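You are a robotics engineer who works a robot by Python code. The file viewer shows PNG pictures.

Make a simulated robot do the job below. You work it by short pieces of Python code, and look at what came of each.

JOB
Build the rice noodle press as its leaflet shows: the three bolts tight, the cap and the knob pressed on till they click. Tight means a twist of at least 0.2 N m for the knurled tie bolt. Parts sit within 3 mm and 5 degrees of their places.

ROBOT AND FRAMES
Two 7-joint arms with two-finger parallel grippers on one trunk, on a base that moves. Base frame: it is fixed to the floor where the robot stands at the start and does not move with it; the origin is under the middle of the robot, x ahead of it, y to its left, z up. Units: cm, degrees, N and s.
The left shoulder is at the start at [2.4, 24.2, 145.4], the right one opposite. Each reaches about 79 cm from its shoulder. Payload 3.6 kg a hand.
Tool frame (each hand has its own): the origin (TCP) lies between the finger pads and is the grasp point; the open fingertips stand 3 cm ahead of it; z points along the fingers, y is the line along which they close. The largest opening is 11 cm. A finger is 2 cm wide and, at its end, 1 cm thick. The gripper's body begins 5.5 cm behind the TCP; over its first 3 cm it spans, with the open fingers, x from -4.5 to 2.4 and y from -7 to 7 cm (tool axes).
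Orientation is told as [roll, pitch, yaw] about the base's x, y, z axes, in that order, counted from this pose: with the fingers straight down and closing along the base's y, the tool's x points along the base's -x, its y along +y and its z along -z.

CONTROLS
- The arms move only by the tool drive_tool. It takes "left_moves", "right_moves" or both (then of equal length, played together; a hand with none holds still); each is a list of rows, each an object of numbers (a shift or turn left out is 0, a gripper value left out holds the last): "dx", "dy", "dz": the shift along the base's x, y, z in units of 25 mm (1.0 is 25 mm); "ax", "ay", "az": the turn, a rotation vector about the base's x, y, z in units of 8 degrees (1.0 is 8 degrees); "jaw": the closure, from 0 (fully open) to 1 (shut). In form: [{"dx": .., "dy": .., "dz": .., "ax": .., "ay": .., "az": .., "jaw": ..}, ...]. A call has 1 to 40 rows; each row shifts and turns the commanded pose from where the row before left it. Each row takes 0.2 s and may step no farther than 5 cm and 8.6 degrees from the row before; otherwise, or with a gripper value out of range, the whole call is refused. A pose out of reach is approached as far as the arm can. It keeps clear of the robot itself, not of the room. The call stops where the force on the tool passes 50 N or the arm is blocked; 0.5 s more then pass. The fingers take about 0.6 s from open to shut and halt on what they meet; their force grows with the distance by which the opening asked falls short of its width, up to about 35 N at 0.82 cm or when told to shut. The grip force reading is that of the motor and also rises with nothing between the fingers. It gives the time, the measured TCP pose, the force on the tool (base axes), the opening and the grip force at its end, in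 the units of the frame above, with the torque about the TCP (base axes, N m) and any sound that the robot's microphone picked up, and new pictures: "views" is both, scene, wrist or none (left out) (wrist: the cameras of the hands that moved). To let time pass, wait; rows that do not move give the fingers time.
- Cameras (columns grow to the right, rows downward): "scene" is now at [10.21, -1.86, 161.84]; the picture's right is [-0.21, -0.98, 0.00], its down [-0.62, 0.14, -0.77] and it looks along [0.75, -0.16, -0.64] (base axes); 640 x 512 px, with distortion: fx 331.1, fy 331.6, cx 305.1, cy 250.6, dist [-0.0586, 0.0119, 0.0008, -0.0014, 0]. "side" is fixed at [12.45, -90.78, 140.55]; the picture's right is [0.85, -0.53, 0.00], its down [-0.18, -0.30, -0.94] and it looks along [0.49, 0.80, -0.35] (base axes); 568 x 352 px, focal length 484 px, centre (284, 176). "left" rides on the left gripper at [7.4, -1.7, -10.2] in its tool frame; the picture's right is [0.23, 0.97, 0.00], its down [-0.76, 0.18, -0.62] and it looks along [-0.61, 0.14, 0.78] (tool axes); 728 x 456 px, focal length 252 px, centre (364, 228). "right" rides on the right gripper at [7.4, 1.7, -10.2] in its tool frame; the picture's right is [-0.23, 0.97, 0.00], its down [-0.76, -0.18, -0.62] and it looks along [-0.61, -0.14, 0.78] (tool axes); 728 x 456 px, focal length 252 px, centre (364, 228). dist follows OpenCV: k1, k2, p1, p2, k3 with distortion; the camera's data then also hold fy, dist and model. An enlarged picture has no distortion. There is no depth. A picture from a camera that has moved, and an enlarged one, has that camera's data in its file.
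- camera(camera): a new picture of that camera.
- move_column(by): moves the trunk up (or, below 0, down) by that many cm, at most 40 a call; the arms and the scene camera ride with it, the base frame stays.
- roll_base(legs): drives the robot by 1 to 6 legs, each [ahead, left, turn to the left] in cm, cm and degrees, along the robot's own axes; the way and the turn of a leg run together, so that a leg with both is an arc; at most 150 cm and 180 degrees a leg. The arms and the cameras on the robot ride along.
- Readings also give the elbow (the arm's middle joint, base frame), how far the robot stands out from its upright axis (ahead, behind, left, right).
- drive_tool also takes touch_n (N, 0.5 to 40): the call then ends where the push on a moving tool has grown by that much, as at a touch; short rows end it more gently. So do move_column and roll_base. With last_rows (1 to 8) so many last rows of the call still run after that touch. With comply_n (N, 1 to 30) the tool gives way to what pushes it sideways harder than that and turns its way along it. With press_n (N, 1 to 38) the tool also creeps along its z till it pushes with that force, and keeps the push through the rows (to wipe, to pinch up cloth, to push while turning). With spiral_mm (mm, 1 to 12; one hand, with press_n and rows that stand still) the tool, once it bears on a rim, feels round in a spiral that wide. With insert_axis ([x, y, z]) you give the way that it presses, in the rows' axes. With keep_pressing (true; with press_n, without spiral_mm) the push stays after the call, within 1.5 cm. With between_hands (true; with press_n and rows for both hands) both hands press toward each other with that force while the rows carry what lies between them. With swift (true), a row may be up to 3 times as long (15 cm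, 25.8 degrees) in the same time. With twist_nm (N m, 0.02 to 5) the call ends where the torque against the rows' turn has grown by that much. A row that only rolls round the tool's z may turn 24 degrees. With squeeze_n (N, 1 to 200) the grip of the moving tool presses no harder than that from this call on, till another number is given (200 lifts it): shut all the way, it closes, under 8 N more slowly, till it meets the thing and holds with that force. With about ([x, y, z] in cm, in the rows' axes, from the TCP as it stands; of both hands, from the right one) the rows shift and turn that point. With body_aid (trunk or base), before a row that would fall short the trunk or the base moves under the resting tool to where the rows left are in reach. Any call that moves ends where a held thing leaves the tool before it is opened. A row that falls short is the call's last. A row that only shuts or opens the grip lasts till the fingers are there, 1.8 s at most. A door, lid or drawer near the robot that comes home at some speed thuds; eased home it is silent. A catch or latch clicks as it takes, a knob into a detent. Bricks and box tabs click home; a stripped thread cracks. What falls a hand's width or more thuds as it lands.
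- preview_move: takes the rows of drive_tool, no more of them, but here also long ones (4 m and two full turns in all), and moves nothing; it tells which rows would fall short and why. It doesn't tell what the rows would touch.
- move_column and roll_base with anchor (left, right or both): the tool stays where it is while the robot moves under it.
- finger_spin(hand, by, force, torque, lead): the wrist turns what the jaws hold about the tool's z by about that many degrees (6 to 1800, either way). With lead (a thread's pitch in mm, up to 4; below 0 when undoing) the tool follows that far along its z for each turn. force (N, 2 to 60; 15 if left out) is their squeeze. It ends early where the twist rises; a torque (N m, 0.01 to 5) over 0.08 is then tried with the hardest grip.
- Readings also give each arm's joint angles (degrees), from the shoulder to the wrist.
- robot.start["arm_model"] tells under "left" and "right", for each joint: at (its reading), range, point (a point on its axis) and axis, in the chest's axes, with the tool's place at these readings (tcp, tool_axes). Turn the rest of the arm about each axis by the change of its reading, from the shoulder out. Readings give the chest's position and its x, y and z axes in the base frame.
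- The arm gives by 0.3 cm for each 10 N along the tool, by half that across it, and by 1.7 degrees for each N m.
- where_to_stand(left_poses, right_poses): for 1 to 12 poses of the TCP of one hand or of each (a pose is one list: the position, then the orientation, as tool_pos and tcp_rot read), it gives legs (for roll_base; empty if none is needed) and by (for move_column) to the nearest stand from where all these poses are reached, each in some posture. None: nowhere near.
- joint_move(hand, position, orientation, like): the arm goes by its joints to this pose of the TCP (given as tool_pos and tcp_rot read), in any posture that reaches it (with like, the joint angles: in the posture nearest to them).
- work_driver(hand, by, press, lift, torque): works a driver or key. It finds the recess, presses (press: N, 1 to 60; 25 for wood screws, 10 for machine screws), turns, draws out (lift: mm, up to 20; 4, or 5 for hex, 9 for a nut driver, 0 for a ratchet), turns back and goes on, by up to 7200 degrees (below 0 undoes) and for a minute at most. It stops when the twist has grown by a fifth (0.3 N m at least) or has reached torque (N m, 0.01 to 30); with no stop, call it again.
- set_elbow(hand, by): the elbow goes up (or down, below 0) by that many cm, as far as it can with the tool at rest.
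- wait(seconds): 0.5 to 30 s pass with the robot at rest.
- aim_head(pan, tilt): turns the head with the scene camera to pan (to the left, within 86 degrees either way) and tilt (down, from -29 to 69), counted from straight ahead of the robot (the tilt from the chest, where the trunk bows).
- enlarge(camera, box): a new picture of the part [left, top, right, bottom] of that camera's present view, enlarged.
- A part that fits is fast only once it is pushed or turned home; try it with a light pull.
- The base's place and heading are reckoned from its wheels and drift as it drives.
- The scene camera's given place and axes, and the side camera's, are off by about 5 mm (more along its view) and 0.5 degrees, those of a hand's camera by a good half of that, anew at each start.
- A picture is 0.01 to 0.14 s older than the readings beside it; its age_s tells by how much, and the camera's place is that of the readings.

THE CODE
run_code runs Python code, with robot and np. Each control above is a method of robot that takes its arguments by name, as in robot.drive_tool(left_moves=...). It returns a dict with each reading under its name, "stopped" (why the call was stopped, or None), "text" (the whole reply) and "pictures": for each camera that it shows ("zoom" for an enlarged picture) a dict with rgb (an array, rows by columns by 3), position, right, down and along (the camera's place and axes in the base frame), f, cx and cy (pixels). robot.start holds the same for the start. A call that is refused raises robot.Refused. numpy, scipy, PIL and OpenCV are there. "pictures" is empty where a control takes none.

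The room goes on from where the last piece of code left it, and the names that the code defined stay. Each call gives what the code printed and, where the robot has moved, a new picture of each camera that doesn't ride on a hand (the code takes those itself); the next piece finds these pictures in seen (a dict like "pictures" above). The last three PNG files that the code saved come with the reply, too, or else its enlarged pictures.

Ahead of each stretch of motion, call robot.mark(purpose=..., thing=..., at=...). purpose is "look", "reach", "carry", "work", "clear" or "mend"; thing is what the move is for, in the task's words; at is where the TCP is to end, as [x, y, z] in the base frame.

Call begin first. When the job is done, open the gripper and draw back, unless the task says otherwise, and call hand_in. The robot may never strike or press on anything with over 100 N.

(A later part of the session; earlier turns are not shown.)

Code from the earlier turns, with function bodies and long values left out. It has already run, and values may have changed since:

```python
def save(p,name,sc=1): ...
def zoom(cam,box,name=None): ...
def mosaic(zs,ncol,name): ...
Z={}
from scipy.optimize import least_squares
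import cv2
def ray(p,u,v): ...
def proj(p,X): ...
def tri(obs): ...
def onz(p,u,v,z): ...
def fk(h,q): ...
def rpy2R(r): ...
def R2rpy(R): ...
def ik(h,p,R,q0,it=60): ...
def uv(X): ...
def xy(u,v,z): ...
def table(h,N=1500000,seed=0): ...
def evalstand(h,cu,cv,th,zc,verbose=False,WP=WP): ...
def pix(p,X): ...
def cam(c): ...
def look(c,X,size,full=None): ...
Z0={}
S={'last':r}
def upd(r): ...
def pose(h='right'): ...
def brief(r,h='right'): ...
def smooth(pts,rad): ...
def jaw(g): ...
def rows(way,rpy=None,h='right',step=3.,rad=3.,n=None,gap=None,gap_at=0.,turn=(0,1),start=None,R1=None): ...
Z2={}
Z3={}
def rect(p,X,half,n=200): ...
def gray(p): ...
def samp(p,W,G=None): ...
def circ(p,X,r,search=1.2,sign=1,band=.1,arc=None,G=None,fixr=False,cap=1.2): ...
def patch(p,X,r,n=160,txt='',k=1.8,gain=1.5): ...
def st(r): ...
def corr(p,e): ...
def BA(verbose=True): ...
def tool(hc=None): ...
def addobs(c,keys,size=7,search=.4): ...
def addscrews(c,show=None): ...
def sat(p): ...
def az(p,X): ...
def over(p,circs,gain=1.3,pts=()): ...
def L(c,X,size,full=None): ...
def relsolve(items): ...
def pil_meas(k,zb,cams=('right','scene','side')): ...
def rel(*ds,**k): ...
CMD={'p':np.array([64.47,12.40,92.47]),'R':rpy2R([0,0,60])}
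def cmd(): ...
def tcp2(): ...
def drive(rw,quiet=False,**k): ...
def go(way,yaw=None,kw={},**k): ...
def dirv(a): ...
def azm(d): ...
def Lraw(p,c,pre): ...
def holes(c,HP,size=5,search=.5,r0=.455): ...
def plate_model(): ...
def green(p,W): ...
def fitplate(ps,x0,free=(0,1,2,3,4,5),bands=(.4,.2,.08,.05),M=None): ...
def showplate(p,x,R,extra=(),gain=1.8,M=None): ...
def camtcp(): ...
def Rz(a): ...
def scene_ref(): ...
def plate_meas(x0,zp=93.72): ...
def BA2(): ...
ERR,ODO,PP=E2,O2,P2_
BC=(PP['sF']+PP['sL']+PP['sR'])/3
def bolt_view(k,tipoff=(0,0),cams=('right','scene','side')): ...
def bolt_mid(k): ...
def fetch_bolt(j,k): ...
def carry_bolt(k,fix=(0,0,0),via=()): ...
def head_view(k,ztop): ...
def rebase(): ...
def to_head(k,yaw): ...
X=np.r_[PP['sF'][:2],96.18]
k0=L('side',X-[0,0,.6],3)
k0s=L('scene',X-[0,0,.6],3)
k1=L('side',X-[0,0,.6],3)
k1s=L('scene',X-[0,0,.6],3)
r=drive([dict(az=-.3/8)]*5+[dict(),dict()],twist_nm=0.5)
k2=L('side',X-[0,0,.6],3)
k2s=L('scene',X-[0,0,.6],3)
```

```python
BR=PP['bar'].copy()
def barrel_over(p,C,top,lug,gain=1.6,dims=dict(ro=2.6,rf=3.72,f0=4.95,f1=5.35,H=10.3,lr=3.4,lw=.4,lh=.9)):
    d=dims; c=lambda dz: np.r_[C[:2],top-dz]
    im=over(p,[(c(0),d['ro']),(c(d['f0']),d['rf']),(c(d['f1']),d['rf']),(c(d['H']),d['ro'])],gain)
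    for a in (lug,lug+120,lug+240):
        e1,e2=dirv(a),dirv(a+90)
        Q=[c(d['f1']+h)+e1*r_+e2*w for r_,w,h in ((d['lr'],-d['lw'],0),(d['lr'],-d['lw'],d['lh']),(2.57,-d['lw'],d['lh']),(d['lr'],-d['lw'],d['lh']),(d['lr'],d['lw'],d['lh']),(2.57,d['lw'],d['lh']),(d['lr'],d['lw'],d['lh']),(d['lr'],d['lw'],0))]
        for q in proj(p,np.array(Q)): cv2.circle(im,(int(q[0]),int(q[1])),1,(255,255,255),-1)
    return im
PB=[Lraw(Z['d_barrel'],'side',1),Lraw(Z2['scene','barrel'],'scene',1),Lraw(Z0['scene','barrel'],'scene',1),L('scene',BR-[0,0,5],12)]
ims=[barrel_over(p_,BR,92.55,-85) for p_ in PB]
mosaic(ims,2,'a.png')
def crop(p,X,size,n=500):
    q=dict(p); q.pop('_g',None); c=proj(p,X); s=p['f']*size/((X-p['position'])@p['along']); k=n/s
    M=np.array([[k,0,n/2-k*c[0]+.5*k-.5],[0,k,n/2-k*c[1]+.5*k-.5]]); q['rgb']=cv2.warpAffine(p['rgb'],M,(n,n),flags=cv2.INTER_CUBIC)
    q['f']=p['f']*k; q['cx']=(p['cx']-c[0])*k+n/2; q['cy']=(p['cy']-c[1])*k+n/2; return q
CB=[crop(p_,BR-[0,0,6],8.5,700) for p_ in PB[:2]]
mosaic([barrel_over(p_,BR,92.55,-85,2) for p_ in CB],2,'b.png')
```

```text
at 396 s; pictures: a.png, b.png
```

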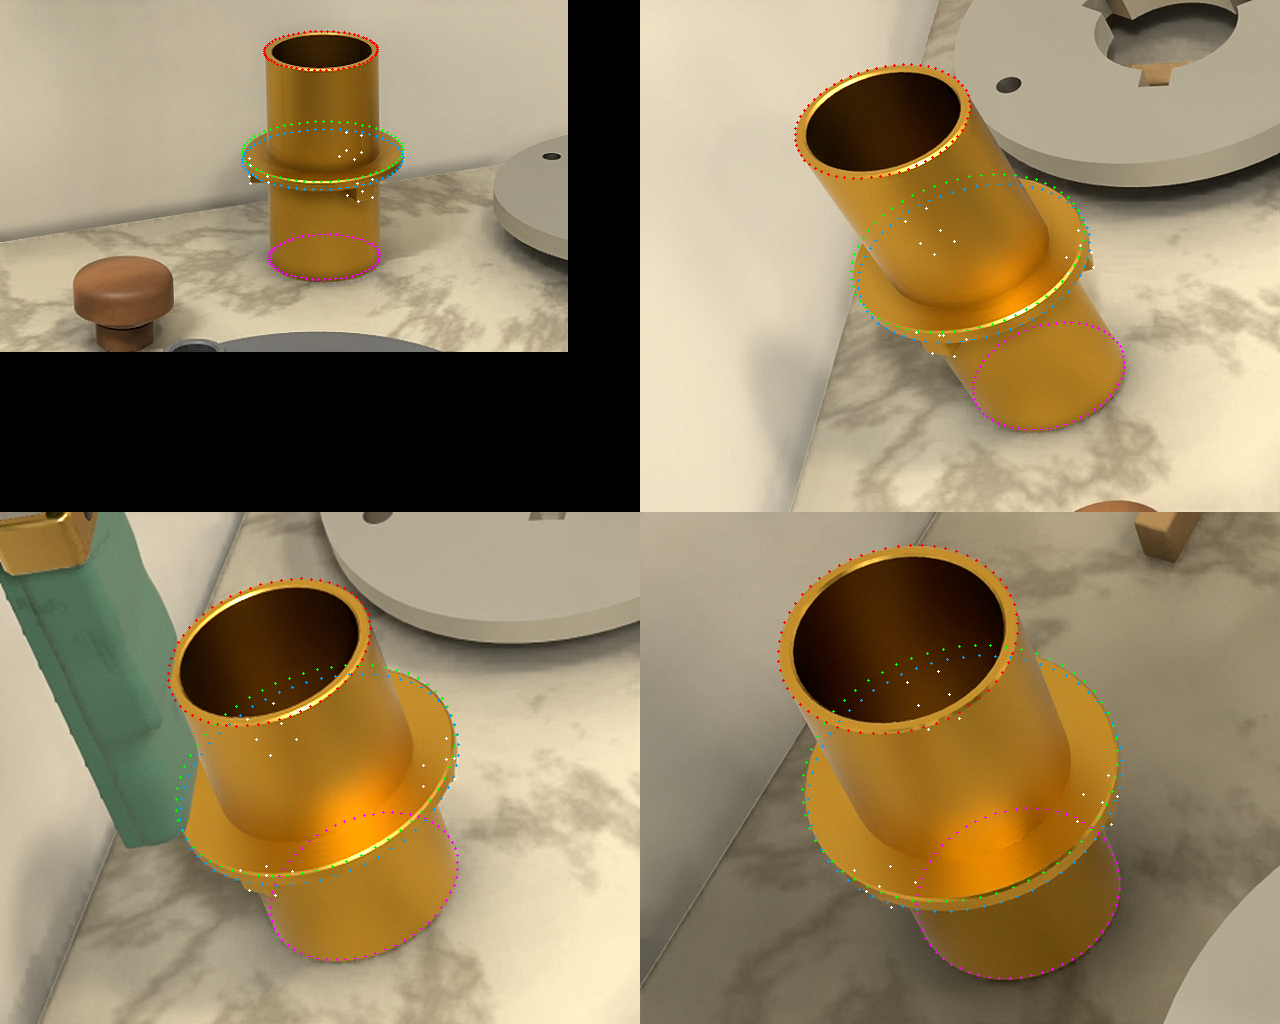

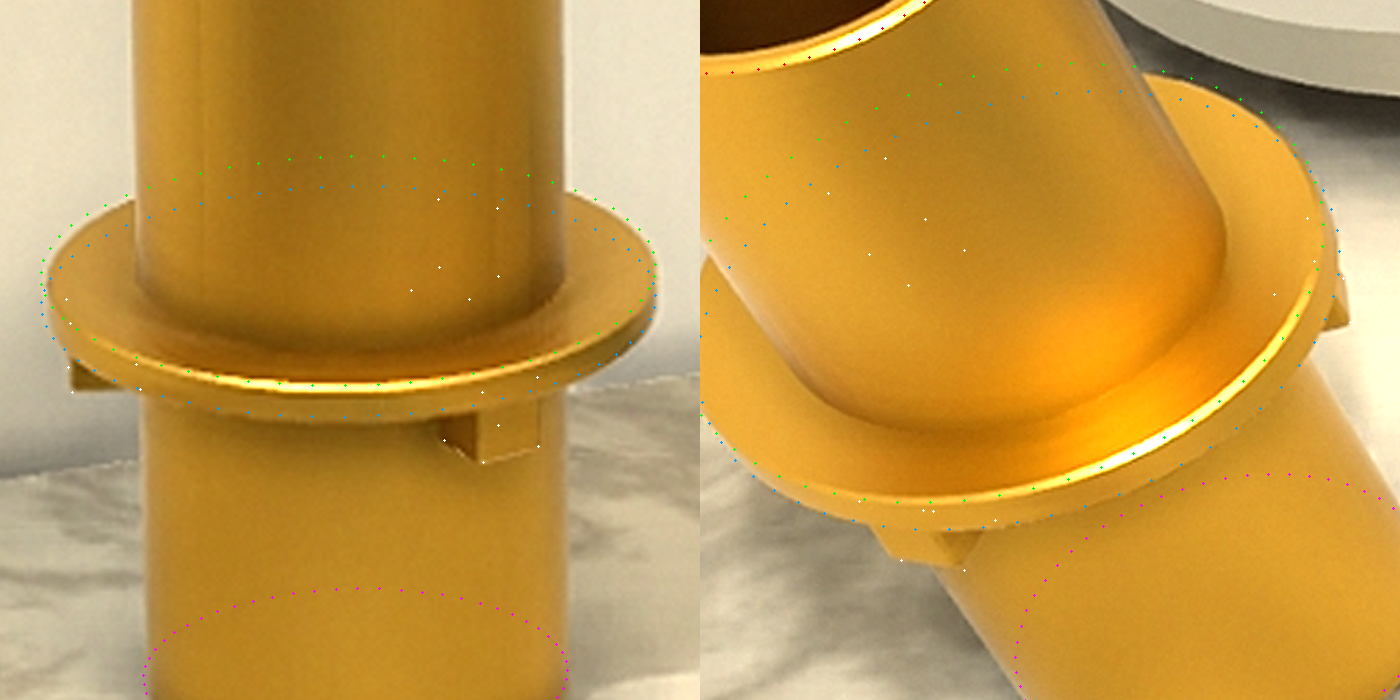

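```python
def lugres(a):
    ang,lr,lw,lh=a; c=np.r_[BR[:2],92.55-5.4-lh]; out=[]
    for p_,i,s,px in ((CB[0],0,-1,(478,462)),(CB[0],0,1,(540,446)),(CB[0],2,1,(71,389)),(CB[1],2,-1,(192,557)),(CB[1],2,1,(260,566)),(CB[1],0,-1,(650,323))):
        out+=list(proj(p_,c+lr*dirv(ang+120*i)+s*lw*dirv(ang+120*i+90))-px)
    return out
s=least_squares(lugres,[-85,3.4,.45,.85]); print(s.x,s.fun); LUG=s.x[0]
robot.mark(purpose='clear',thing='tie bolt',at=[72.8,5.7,100.8])
drive([dict(jaw=jaw(4.5))],quiet=True)
CMD['R']=rpy2R([0.1,0,pose()[1] is not None and S['last']['right_tcp_rot'][2]]); CMD['p']=tcp2()
robot.mark(purpose='reach',thing='barrel',at=[76.85,23.4,92.0])
way=[np.r_[cmd()[0][:2],101],np.r_[BR[:2],101],np.r_[BR[:2],92]]
print(robot.preview_move(right_moves=rows(way,start=cmd(),rpy=[0,0,72],step=3,rad=[1.5,3]))['text'])
r=go(way,R1=rpy2R([0,0,72]),step=3,rad=[1.5,3],gap=7.2)
PCN=np.r_[BC[:2],94.73]
ph=L('right',BR-[0,0,2],11); t_=circ(ph,BR,2.28,search=.4); print(t_,t_[0]-camtcp())
pp=L('scene',PCN,17); pd=L('side',PCN,12)
mosaic([over(ph,[t_[:2]]),pp,pd,cam('right')],2,'a.png')
```

```text
[-85.86    3.415   0.436   0.803] [ 0.173 -1.319 -1.323 -1.973 -0.685 -0.005  0.308  0.265  0.468  2.093 -0.086  1.069]
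every row is in reach
stopped: None | t 398.9
  tool_pos [76.87 23.4  92.14];  tcp_rot [ 0.2  0.2 72.3];  force [-0.5  0.9  0.5];  wrist_torque [-0.01  0.01  0.04];  finger_gap 7.16;  grasp_force 0.1;  joint angles [  96.6   -8.2 -112.4   61.1  125.2  -83.5   43.1];  elbow [ 74.99  -4.01 120.25];
  >> right joints allow a turn about the tool's z of: [150.0, -220.0]
(array([76.753, 23.398, 92.533]), np.float64(2.271860814225462), 0.008806657389793804) [-0.002 -0.032  0.494]
at 399 s; pictures: scene, side, a.png
```

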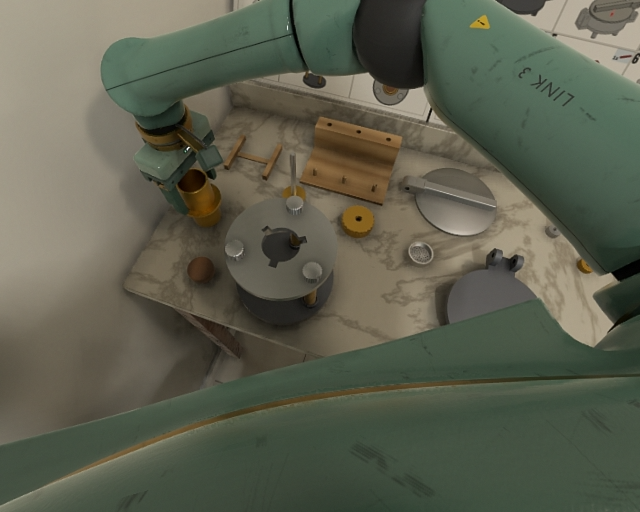

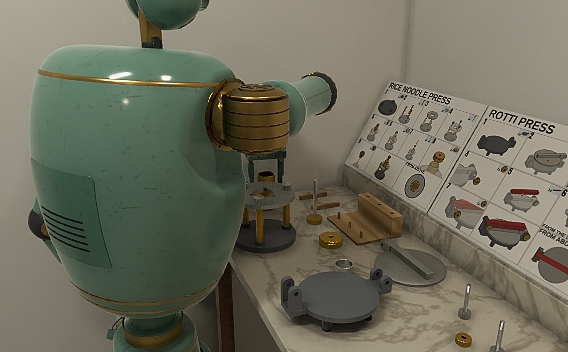

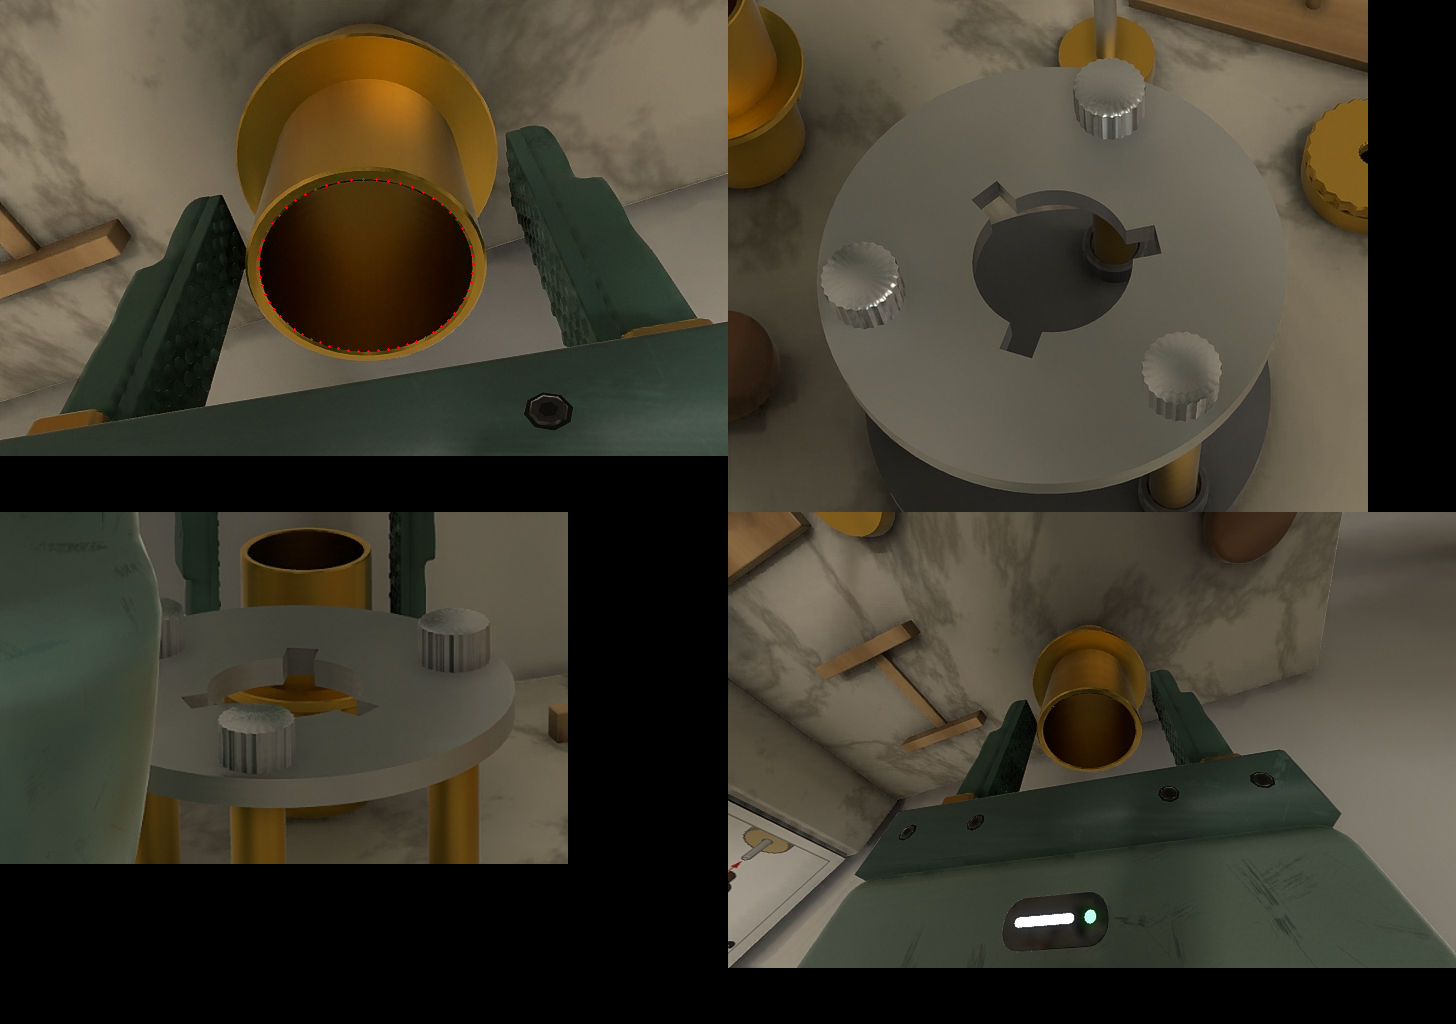

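```python
def notch_model(outer=True):
    E=[]
    for t in range(0,360,5):
        if abs((t%120)-60)>16: E.append((2.66*dirv(t),dirv(t),0))
    for a in (60,180,300):
        for r_ in np.arange(2.8,3.45,.1):
            for s in (-1,1): E.append((r_*dirv(a)+s*.55*dirv(a+90),s*dirv(a+90),0))
        for w in np.arange(-.4,.41,.2): E.append((3.56*dirv(a)+w*dirv(a+90),dirv(a),0))
    return np.array([e[0] for e in E]),np.array([e[1] for e in E]),np.array([e[2] for e in E])
NM=notch_model()
pp=L('scene',PCN,9); xp,Rp,e,n=fitplate([pp],[66.68,6.58,94.73,0,0,-8.4],free=(0,1,5),bands=(.15,.08,.05),M=NM); print(xp,e,n)
save(showplate(pp,xp,Rp,M=NM),'b.png'); PCN=xp[:3].copy()
drive([dict(jaw=jaw(5.8)),dict(jaw=1.0)],squeeze_n=30)
ph=L('right',BR-[0,0,2],11); t_=circ(ph,BR,2.28,search=.4); boff=t_[0]-camtcp(); print(t_,boff); zg=tcp2()[2]
dyaw=(xp[5]-60)-LUG; print(dyaw)
robot.mark(purpose='carry',thing='barrel',at=[float(PCN[0]),float(PCN[1]),99.6])
zh=zg+(94.73+.9-82.28)
r=go([cmd()[0]+[0,0,15.5],np.r_[PCN[:2],zg+15.2],np.r_[PCN[:2],zh]],yaw=72+dyaw,step=3.2,rad=[5,1.6])
DIM=dict(ro=2.58,rf=3.68,f0=5.02,f1=5.4,H=10.22,lr=3.415,lw=.44,lh=.8)
def barrel_view(size=9,zc=None):
    top=92.55+tcp2()[2]-zg; ims=[]; out={}
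    for c in ('right','scene','side'):
        p=L(c,PCN+[0,0,1.0 if zc is None else zc],size); out[c]=p
        im=barrel_over(p,PCN,top,xp[5]-60,1.7,DIM)
        for q in proj(p,NM[0]@Rp.T+xp[:3]): cv2.circle(im,(int(q[0]),int(q[1])),1,(0,255,255),-1)
        ims.append(im)
    mosaic(ims,2,'a.png'); print('top',top,'bottom gap',top-10.27-94.73); return out,top
bo,top=barrel_view()
```

```text
[66.676  6.543 94.73   0.     0.    -8.42 ] 0.013105770739961296 96
stopped: None | t 400.5
  tool_pos [76.87 23.35 92.16];  tcp_rot [-0.1  0.1 72.3];  force [-1.2 -0.2  0.2];  wrist_torque [0.   0.03 0.01];  finger_gap 5.13;  grasp_force 27.9;  joint angles [  96.8   -8.1 -112.5   61.6  124.8  -83.3   43.5];  elbow [ 74.44  -4.12 120.58];
  >> right joints allow a turn about the tool's z of: [150.0, -220.0]
(array([77.049, 23.538, 92.533]), np.float64(2.2969733936236016), 0.005039901002958924) [0.088 0.128 0.402]
17.439158250567203
stopped: None | t 404.1
  tool_pos [ 66.63   6.55 105.43];  tcp_rot [ 0.   0.1 89.4];  force [-0.5  0.1 -3.5];  wrist_torque [0.02 0.02 0.  ];  finger_gap 5.13;  grasp_force 27.6;  joint angles [ 120.7   19.5 -106.8  122.6  129.5  -84.7   56.4];  elbow [ 78.51 -18.8  132.86];
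  >> right joints allow a turn about the tool's z of: [160.0, -280.0]
top 105.84350870541813 bottom gap 0.8435087054181309
at 404 s; pictures: scene, side, b.png, a.png
```

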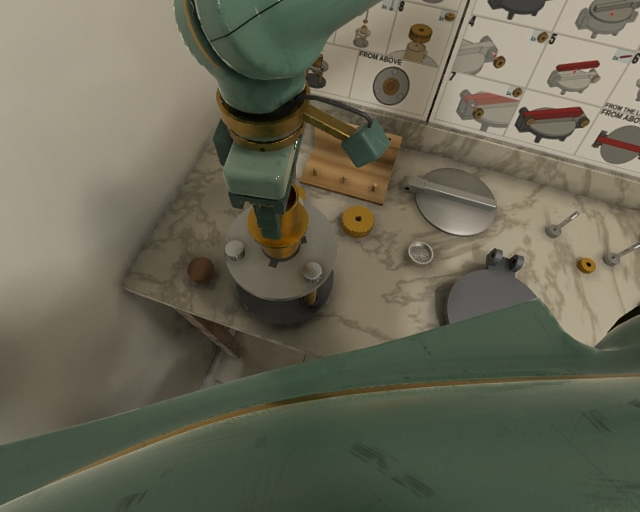

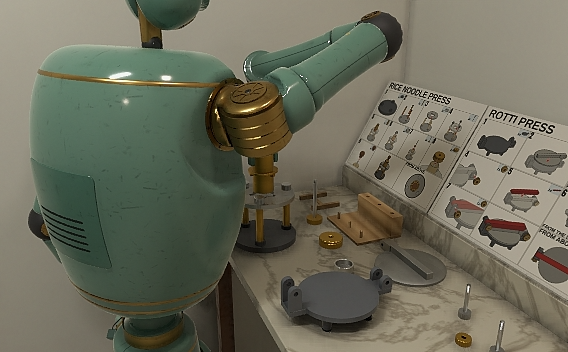

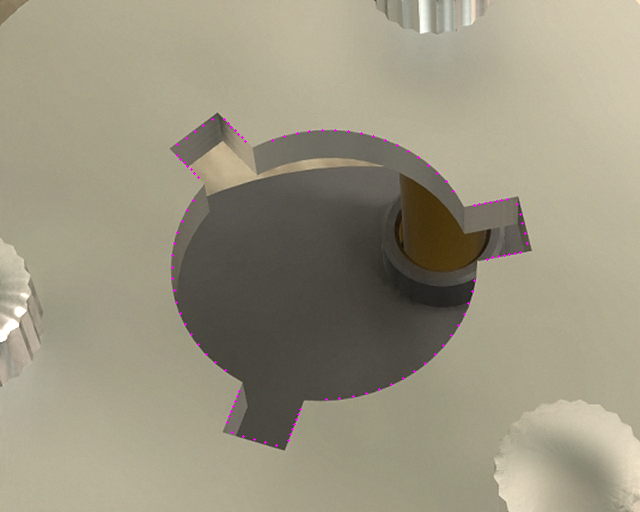

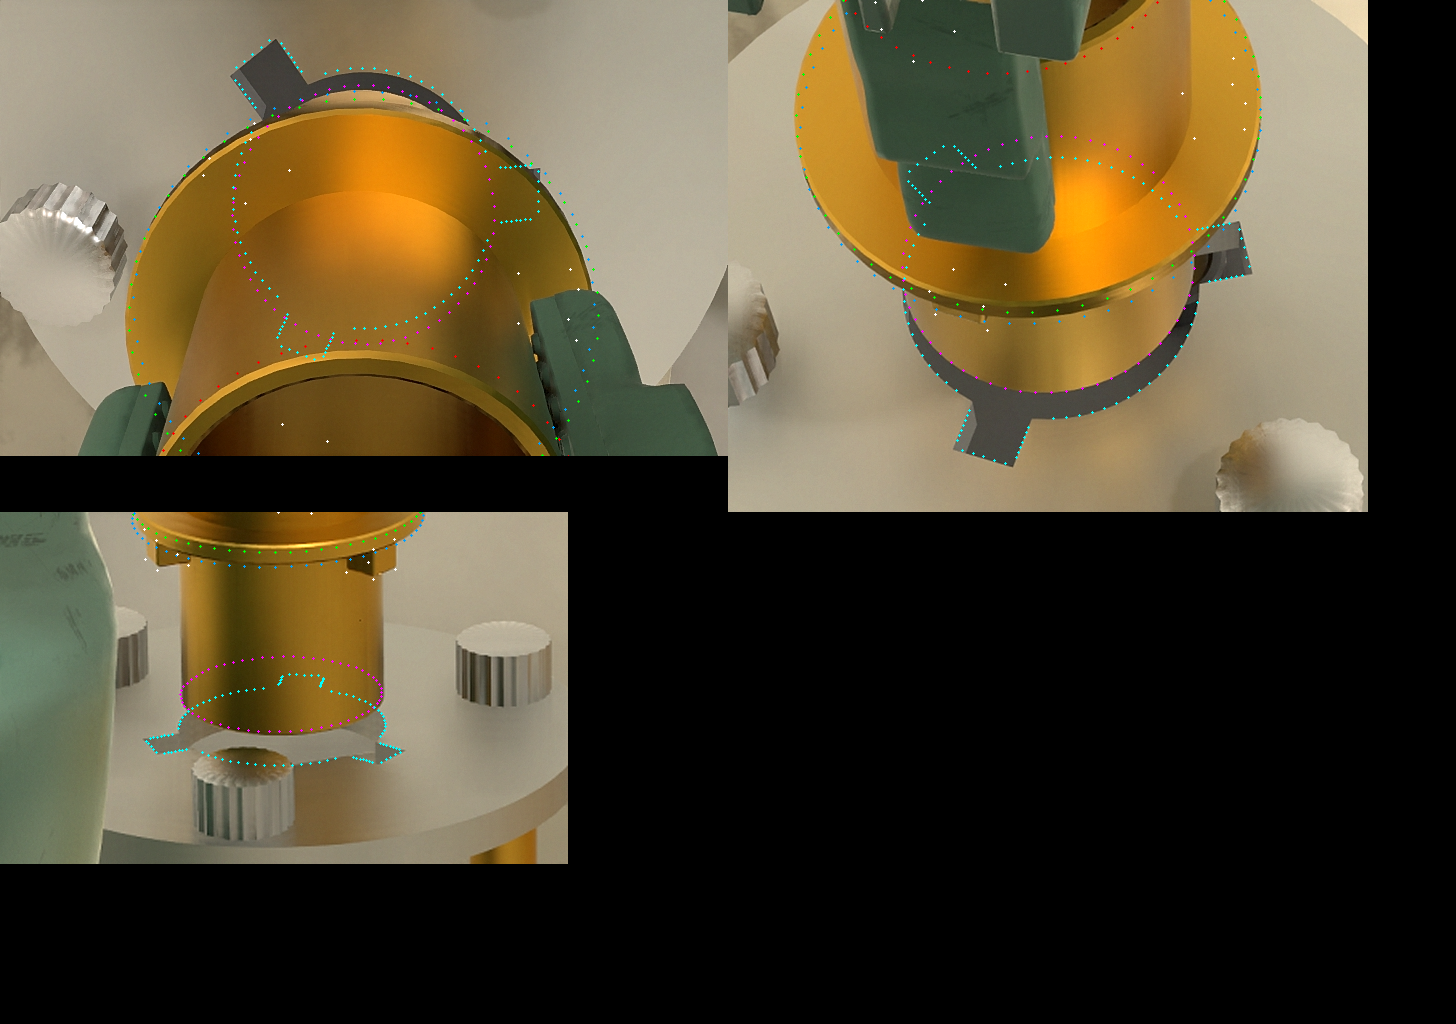

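```python
z0=tcp2()[2]
r=drive(rel([0,0,-.4],[0,0,-.3],[0,0,-.3],*[[0,0,-.5]]*7,[0,0,-.3],[0,0,-.3],[0,0,-.3],[0,0,-.25],[0,0,-.2],[0,0,-.15]),touch_n=6); print(z0-tcp2()[2])
bo,top=barrel_view()
```

```text
stopped: stopped in row 5 (right hand): the force on the tool changed by as much as was asked; the commanded pose now lies on the row's line, as far along as the tool got | t 405.5
  tool_pos [ 66.58   6.64 104.7 ];  tcp_rot [ 0.   0.1 89.4];  force [ 0.   0.2 -4. ];  wrist_torque [ 0.03  0.01 -0.01];  finger_gap 5.13;  grasp_force 28.5;  joint angles [ 119.9   19.  -107.4  122.6  128.2  -84.1   56.7];  elbow [ 78.55 -18.23 132.7 ];
  >> right joints allow a turn about the tool's z of: [170.0, -280.0]
  >> stopped in row 5 (right hand): the force on the tool changed by as much as was asked; the commanded pose now lies on the row's line, as far along as the tool got
  cmd [66.681  6.537 99.478] -> meas [ 66.609   6.647 104.719]
0.7199999999999989
top 105.12350870541813 bottom gap 0.12350870541813208
at 406 s; pictures: scene, side, a.png
```

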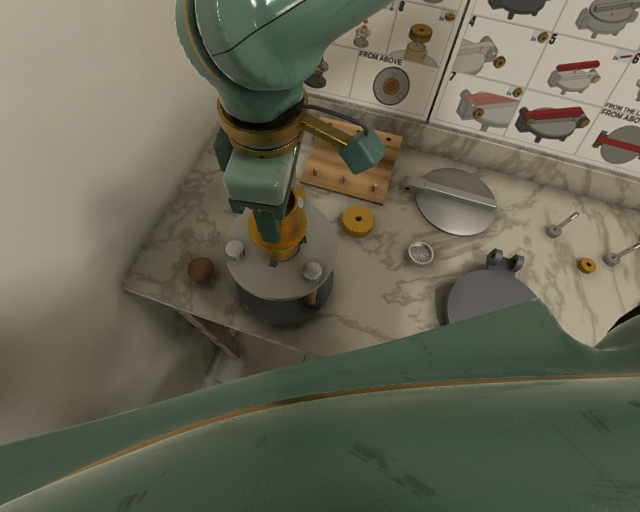

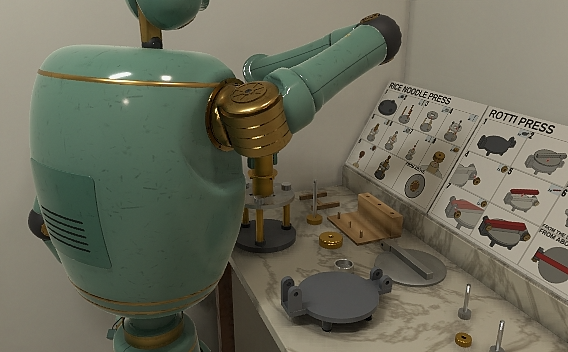

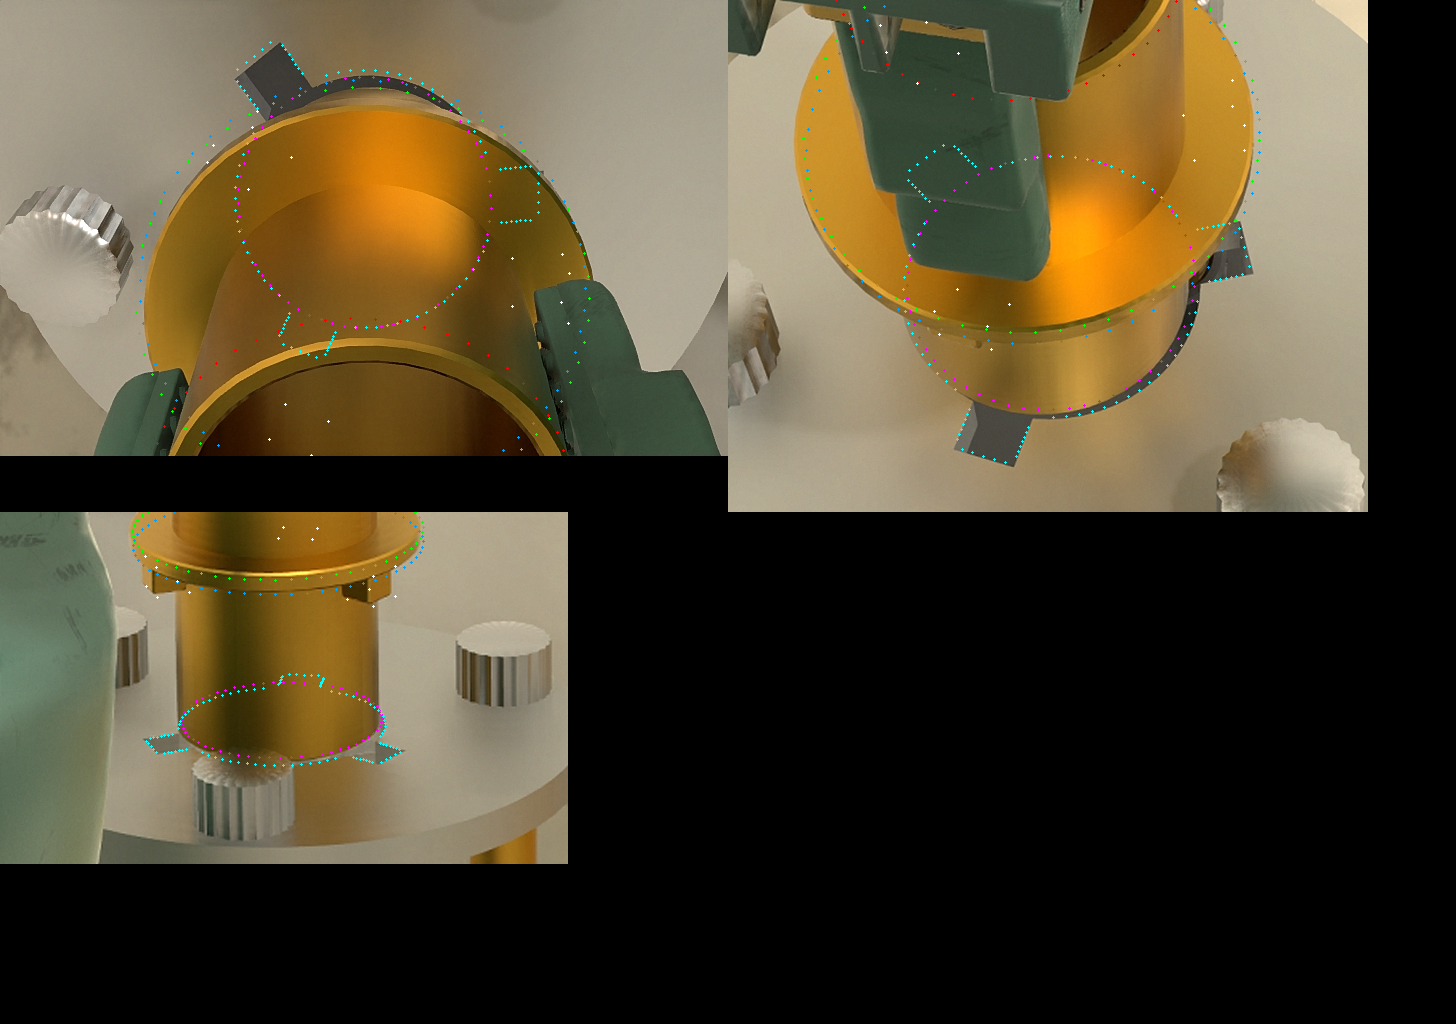

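```python
r=drive(rel([.06,-.13,0],[0,0,-.15],[0,0,-.3],*[[0,0,-.5]]*7,[0,0,-.3],[0,0,-.3],[0,0,-.25],[0,0,-.2],[0,0,-.15],[0,0,-.15]),touch_n=6); print(z0-tcp2()[2])
bo,top=barrel_view()
```

```text
stopped: stopped in row 13 (right hand): the force on the tool changed by as much as was asked; the commanded pose now lies on the row's line, as far along as the tool got | t 408.7
  tool_pos [ 66.82   6.41 100.65];  tcp_rot [ 0.1  0.1 89.4];  force [-1.1 -1.  -1.5];  wrist_torque [ 0.03  0.04 -0.01];  finger_gap 5.12;  grasp_force 27.7;  joint angles [ 114.6   18.3 -110.7  122.9  119.8  -81.2   58. ];  elbow [ 79.15 -17.56 129.82];
  >> right joints allow a turn about the tool's z of: [170.0, -270.0]
  >> stopped in row 13 (right hand): the force on the tool changed by as much as was asked; the commanded pose now lies on the row's line, as far along as the tool got
  cmd [66.669  6.517 99.419] -> meas [ 66.79    6.407 100.597]
4.841475759121053
top 101.00203294629706 bottom gap -3.9979670537029364
at 409 s; pictures: scene, side, a.png
```

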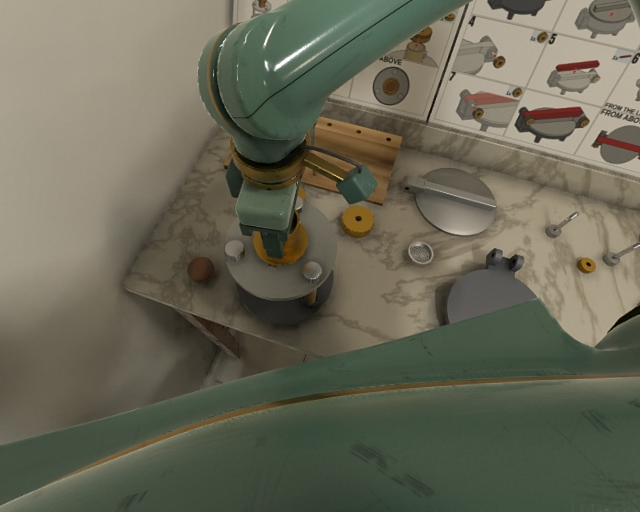

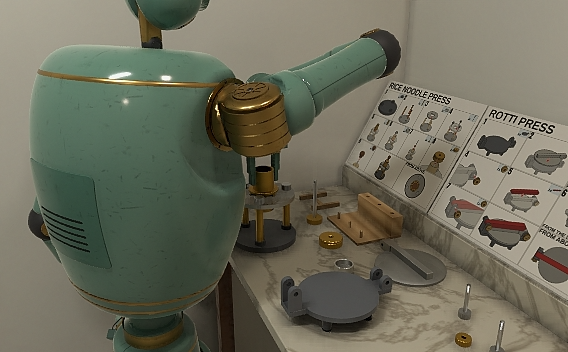

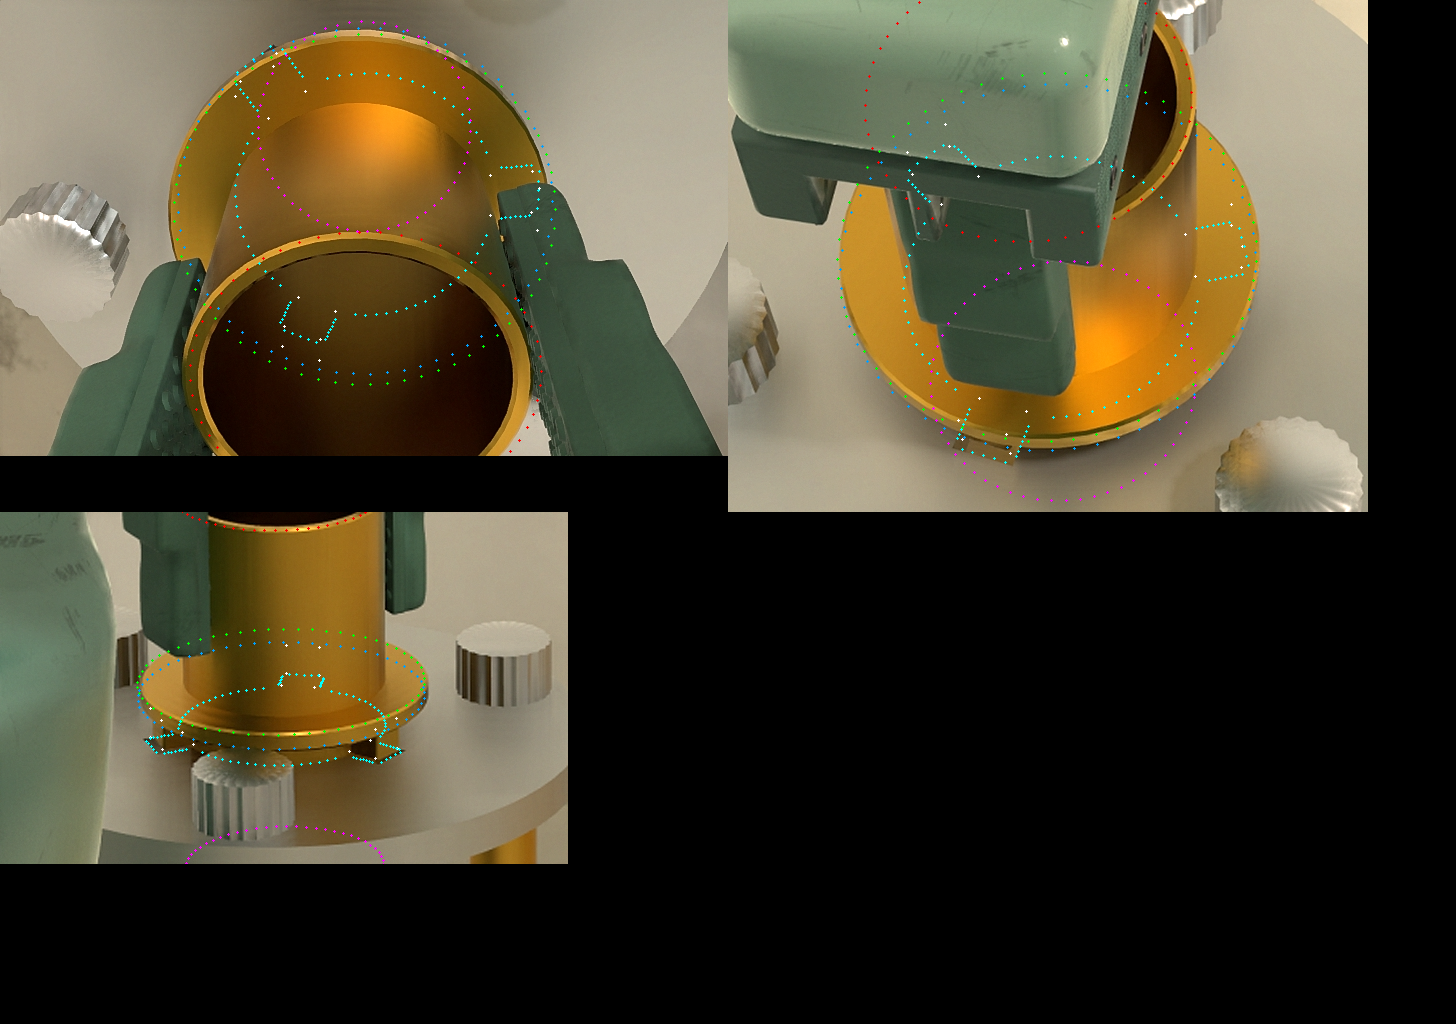

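```python
ims=[]
for c,a in (('scene',171.6),('side',-68.4),('side',171.6),('right',-68.4)):
    p=L(c,PCN+3.2*dirv(a)+[0,0,.2],2.2); im=over(p,[],2)
    for r_,w in ((3.415,.44),(3.415,-.44)):
        q=proj(p,PCN+r_*dirv(a)+w*dirv(a+90)+[0,0,.03]); cv2.circle(im,(int(q[0]),int(q[1])),2,(255,0,0),-1)
    for r_,w in ((3.58,.56),(3.58,-.56)):
        q=proj(p,PCN+r_*dirv(a)+w*dirv(a+90)); cv2.circle(im,(int(q[0]),int(q[1])),2,(0,255,255),-1)
    ims.append(im)
mosaic(ims,2,'a.png')
```

```text
at 409 s; pictures: a.png
```

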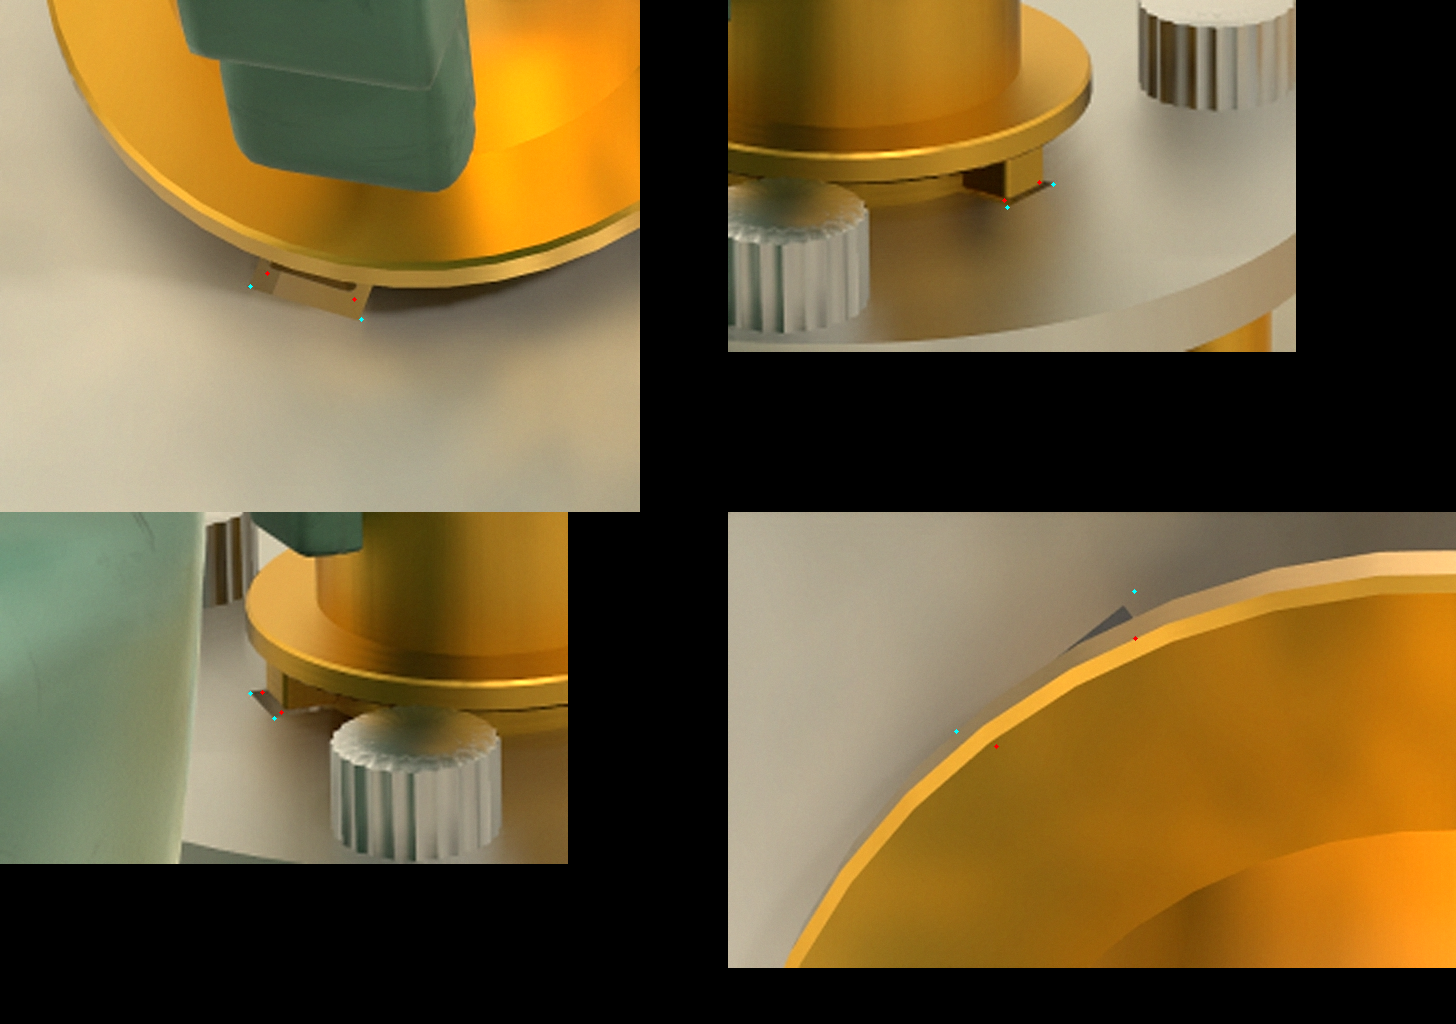

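```python
rw=rel([-.1,.03,0],[0,0,-.15],[0,0,-.25],[0,0,-.25],[0,0,-.2],[0,0,-.15],[0,0,-.15]); rw[0]['az']=.3/8
r=drive(rw,touch_n=6); print(z0-tcp2()[2])
bo,top=barrel_view()
```

```text
stopped: stopped in row 7 (right hand): the force on the tool changed by as much as was asked; the commanded pose now lies on the row's line, as far along as the tool got | t 410.8
  tool_pos [66.73  6.44 99.84];  tcp_rot [ 0.1  0.1 89.9];  force [ 0.2 -0.4 -1.8];  wrist_torque [-0.08 -0.06  0.03];  finger_gap 5.12;  grasp_force 28.4;  joint angles [ 113.5   17.9 -111.3  122.7  118.3  -80.8   57.8];  elbow [ 79.77 -17.13 129.28];
  >> right joints allow a turn about the tool's z of: [170.0, -270.0]
  >> stopped in row 7 (right hand): the force on the tool changed by as much as was asked; the commanded pose now lies on the row's line, as far along as the tool got
  cmd [66.69   6.437 99.447] -> meas [66.723  6.435 99.807]
5.631475759121088
top 100.21203294629704 bottom gap -4.787967053702957
at 411 s; pictures: scene, side, a.png
```

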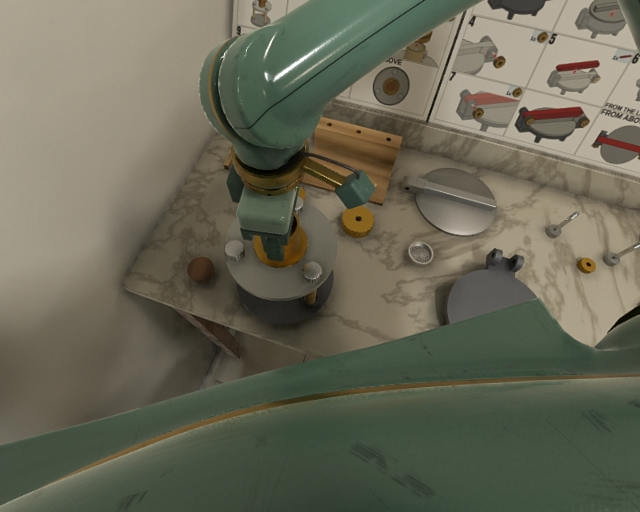

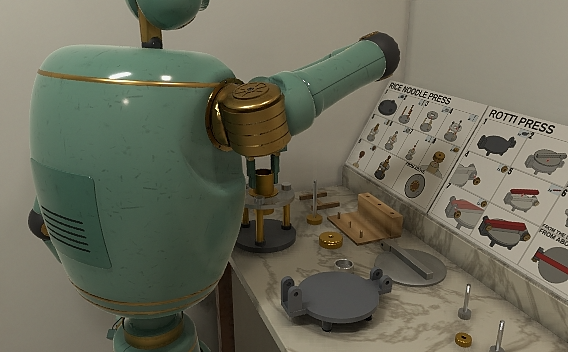

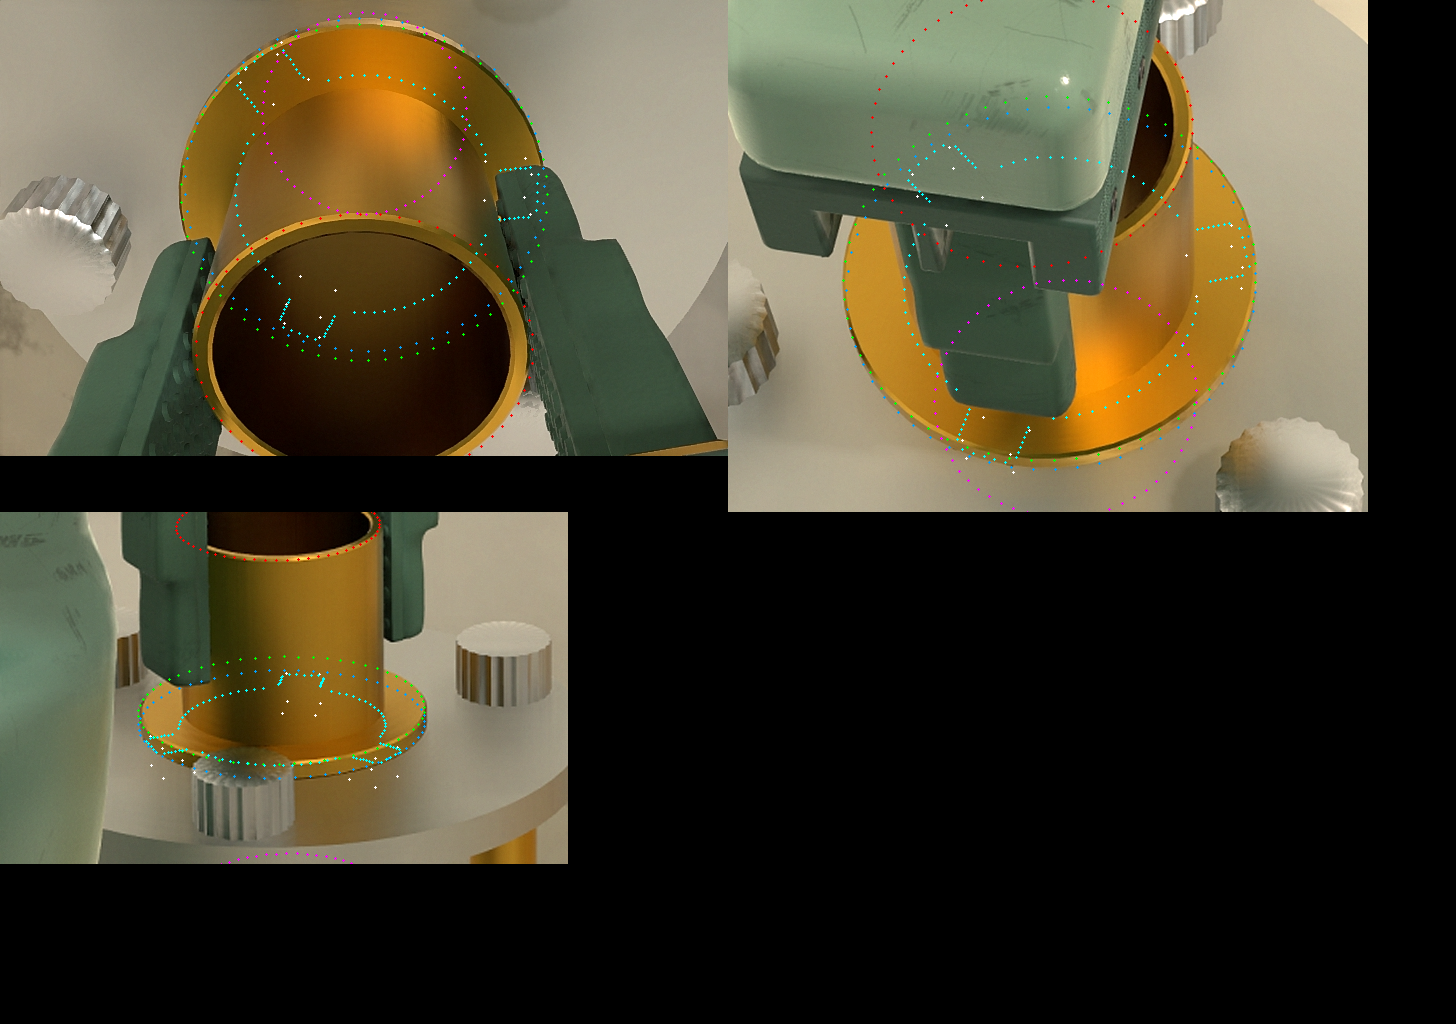

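```python
def two(k): return Lraw(Z3['scene',k],'scene',0),Lraw(Z0['side',k],'side',1),Lraw(Z2['scene',k],'scene',1)
ZT=82.27
a,b,c_=two('die'); X=onz(b,293,493-352,84.0); print(X)
a=L('scene',X,7); d1=circ(a,X,1.85,search=1.2,sign=0); print(d1)
DIE=tri([(a,*proj(a,d1[0])),(b,293,493-352)]); print('die',DIE); DIE=DIE[0]
ims=[over(crop(p_,DIE-[0,0,.8],6.5,440),[(DIE,2.17),(np.r_[DIE[:2],ZT],2.17),(DIE,1.85)]) for p_ in (a,b,c_)]
a,b,c_=two('cap'); X=onz(b,891-568,121,84.2); a=L('scene',X,8); d1=circ(a,X,.5,search=1.2); print(d1)
CAP=tri([(a,*proj(a,d1[0])),(b,891-568,121)]); print('cap',CAP); CAP=CAP[0]
ims+=[over(crop(p_,CAP-[0,0,.8],7.5,440),[(CAP,2.95),(np.r_[CAP[:2],ZT],2.95),(CAP,.5)]) for p_ in (a,b,c_)]
a,b,c_=two('knob'); KN=np.array([64.4,20.7,85.6])
ims+=[over(crop(p_,KN-[0,0,1.5],7,440),[(KN-[0,0,.5],2.3),(KN-[0,0,1.7],2.3),(np.r_[KN[:2],ZT],1.3)]) for p_ in (a,b,c_)]
mosaic(ims,3,'a.png')
ROD=np.array([83.29,7.89,94.54]); a,b,c_=two('plunger')
mosaic([over(crop(p_,ROD-[0,0,6],14,600),[(ROD,.4),(np.r_[ROD[:2],ZT+1.3],2.17),(np.r_[ROD[:2],ZT],2.17)]) for p_ in (a,b)],2,'b.png')
```

```text
[ 74.163 -16.812  84.   ]
(array([ 74.421, -16.103,  84.   ]), np.float64(1.908574669875307), 0.01668574536032763)
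die (array([ 74.646, -16.236,  83.568]), [0.01, 0.01])
(array([79.379, -4.638, 84.2  ]), np.float64(0.5585773290013376), 0.01310002268149224)
cap (array([79.532, -4.667, 84.049]), [0.05, 0.05])
at 411 s; pictures: a.png, b.png
```

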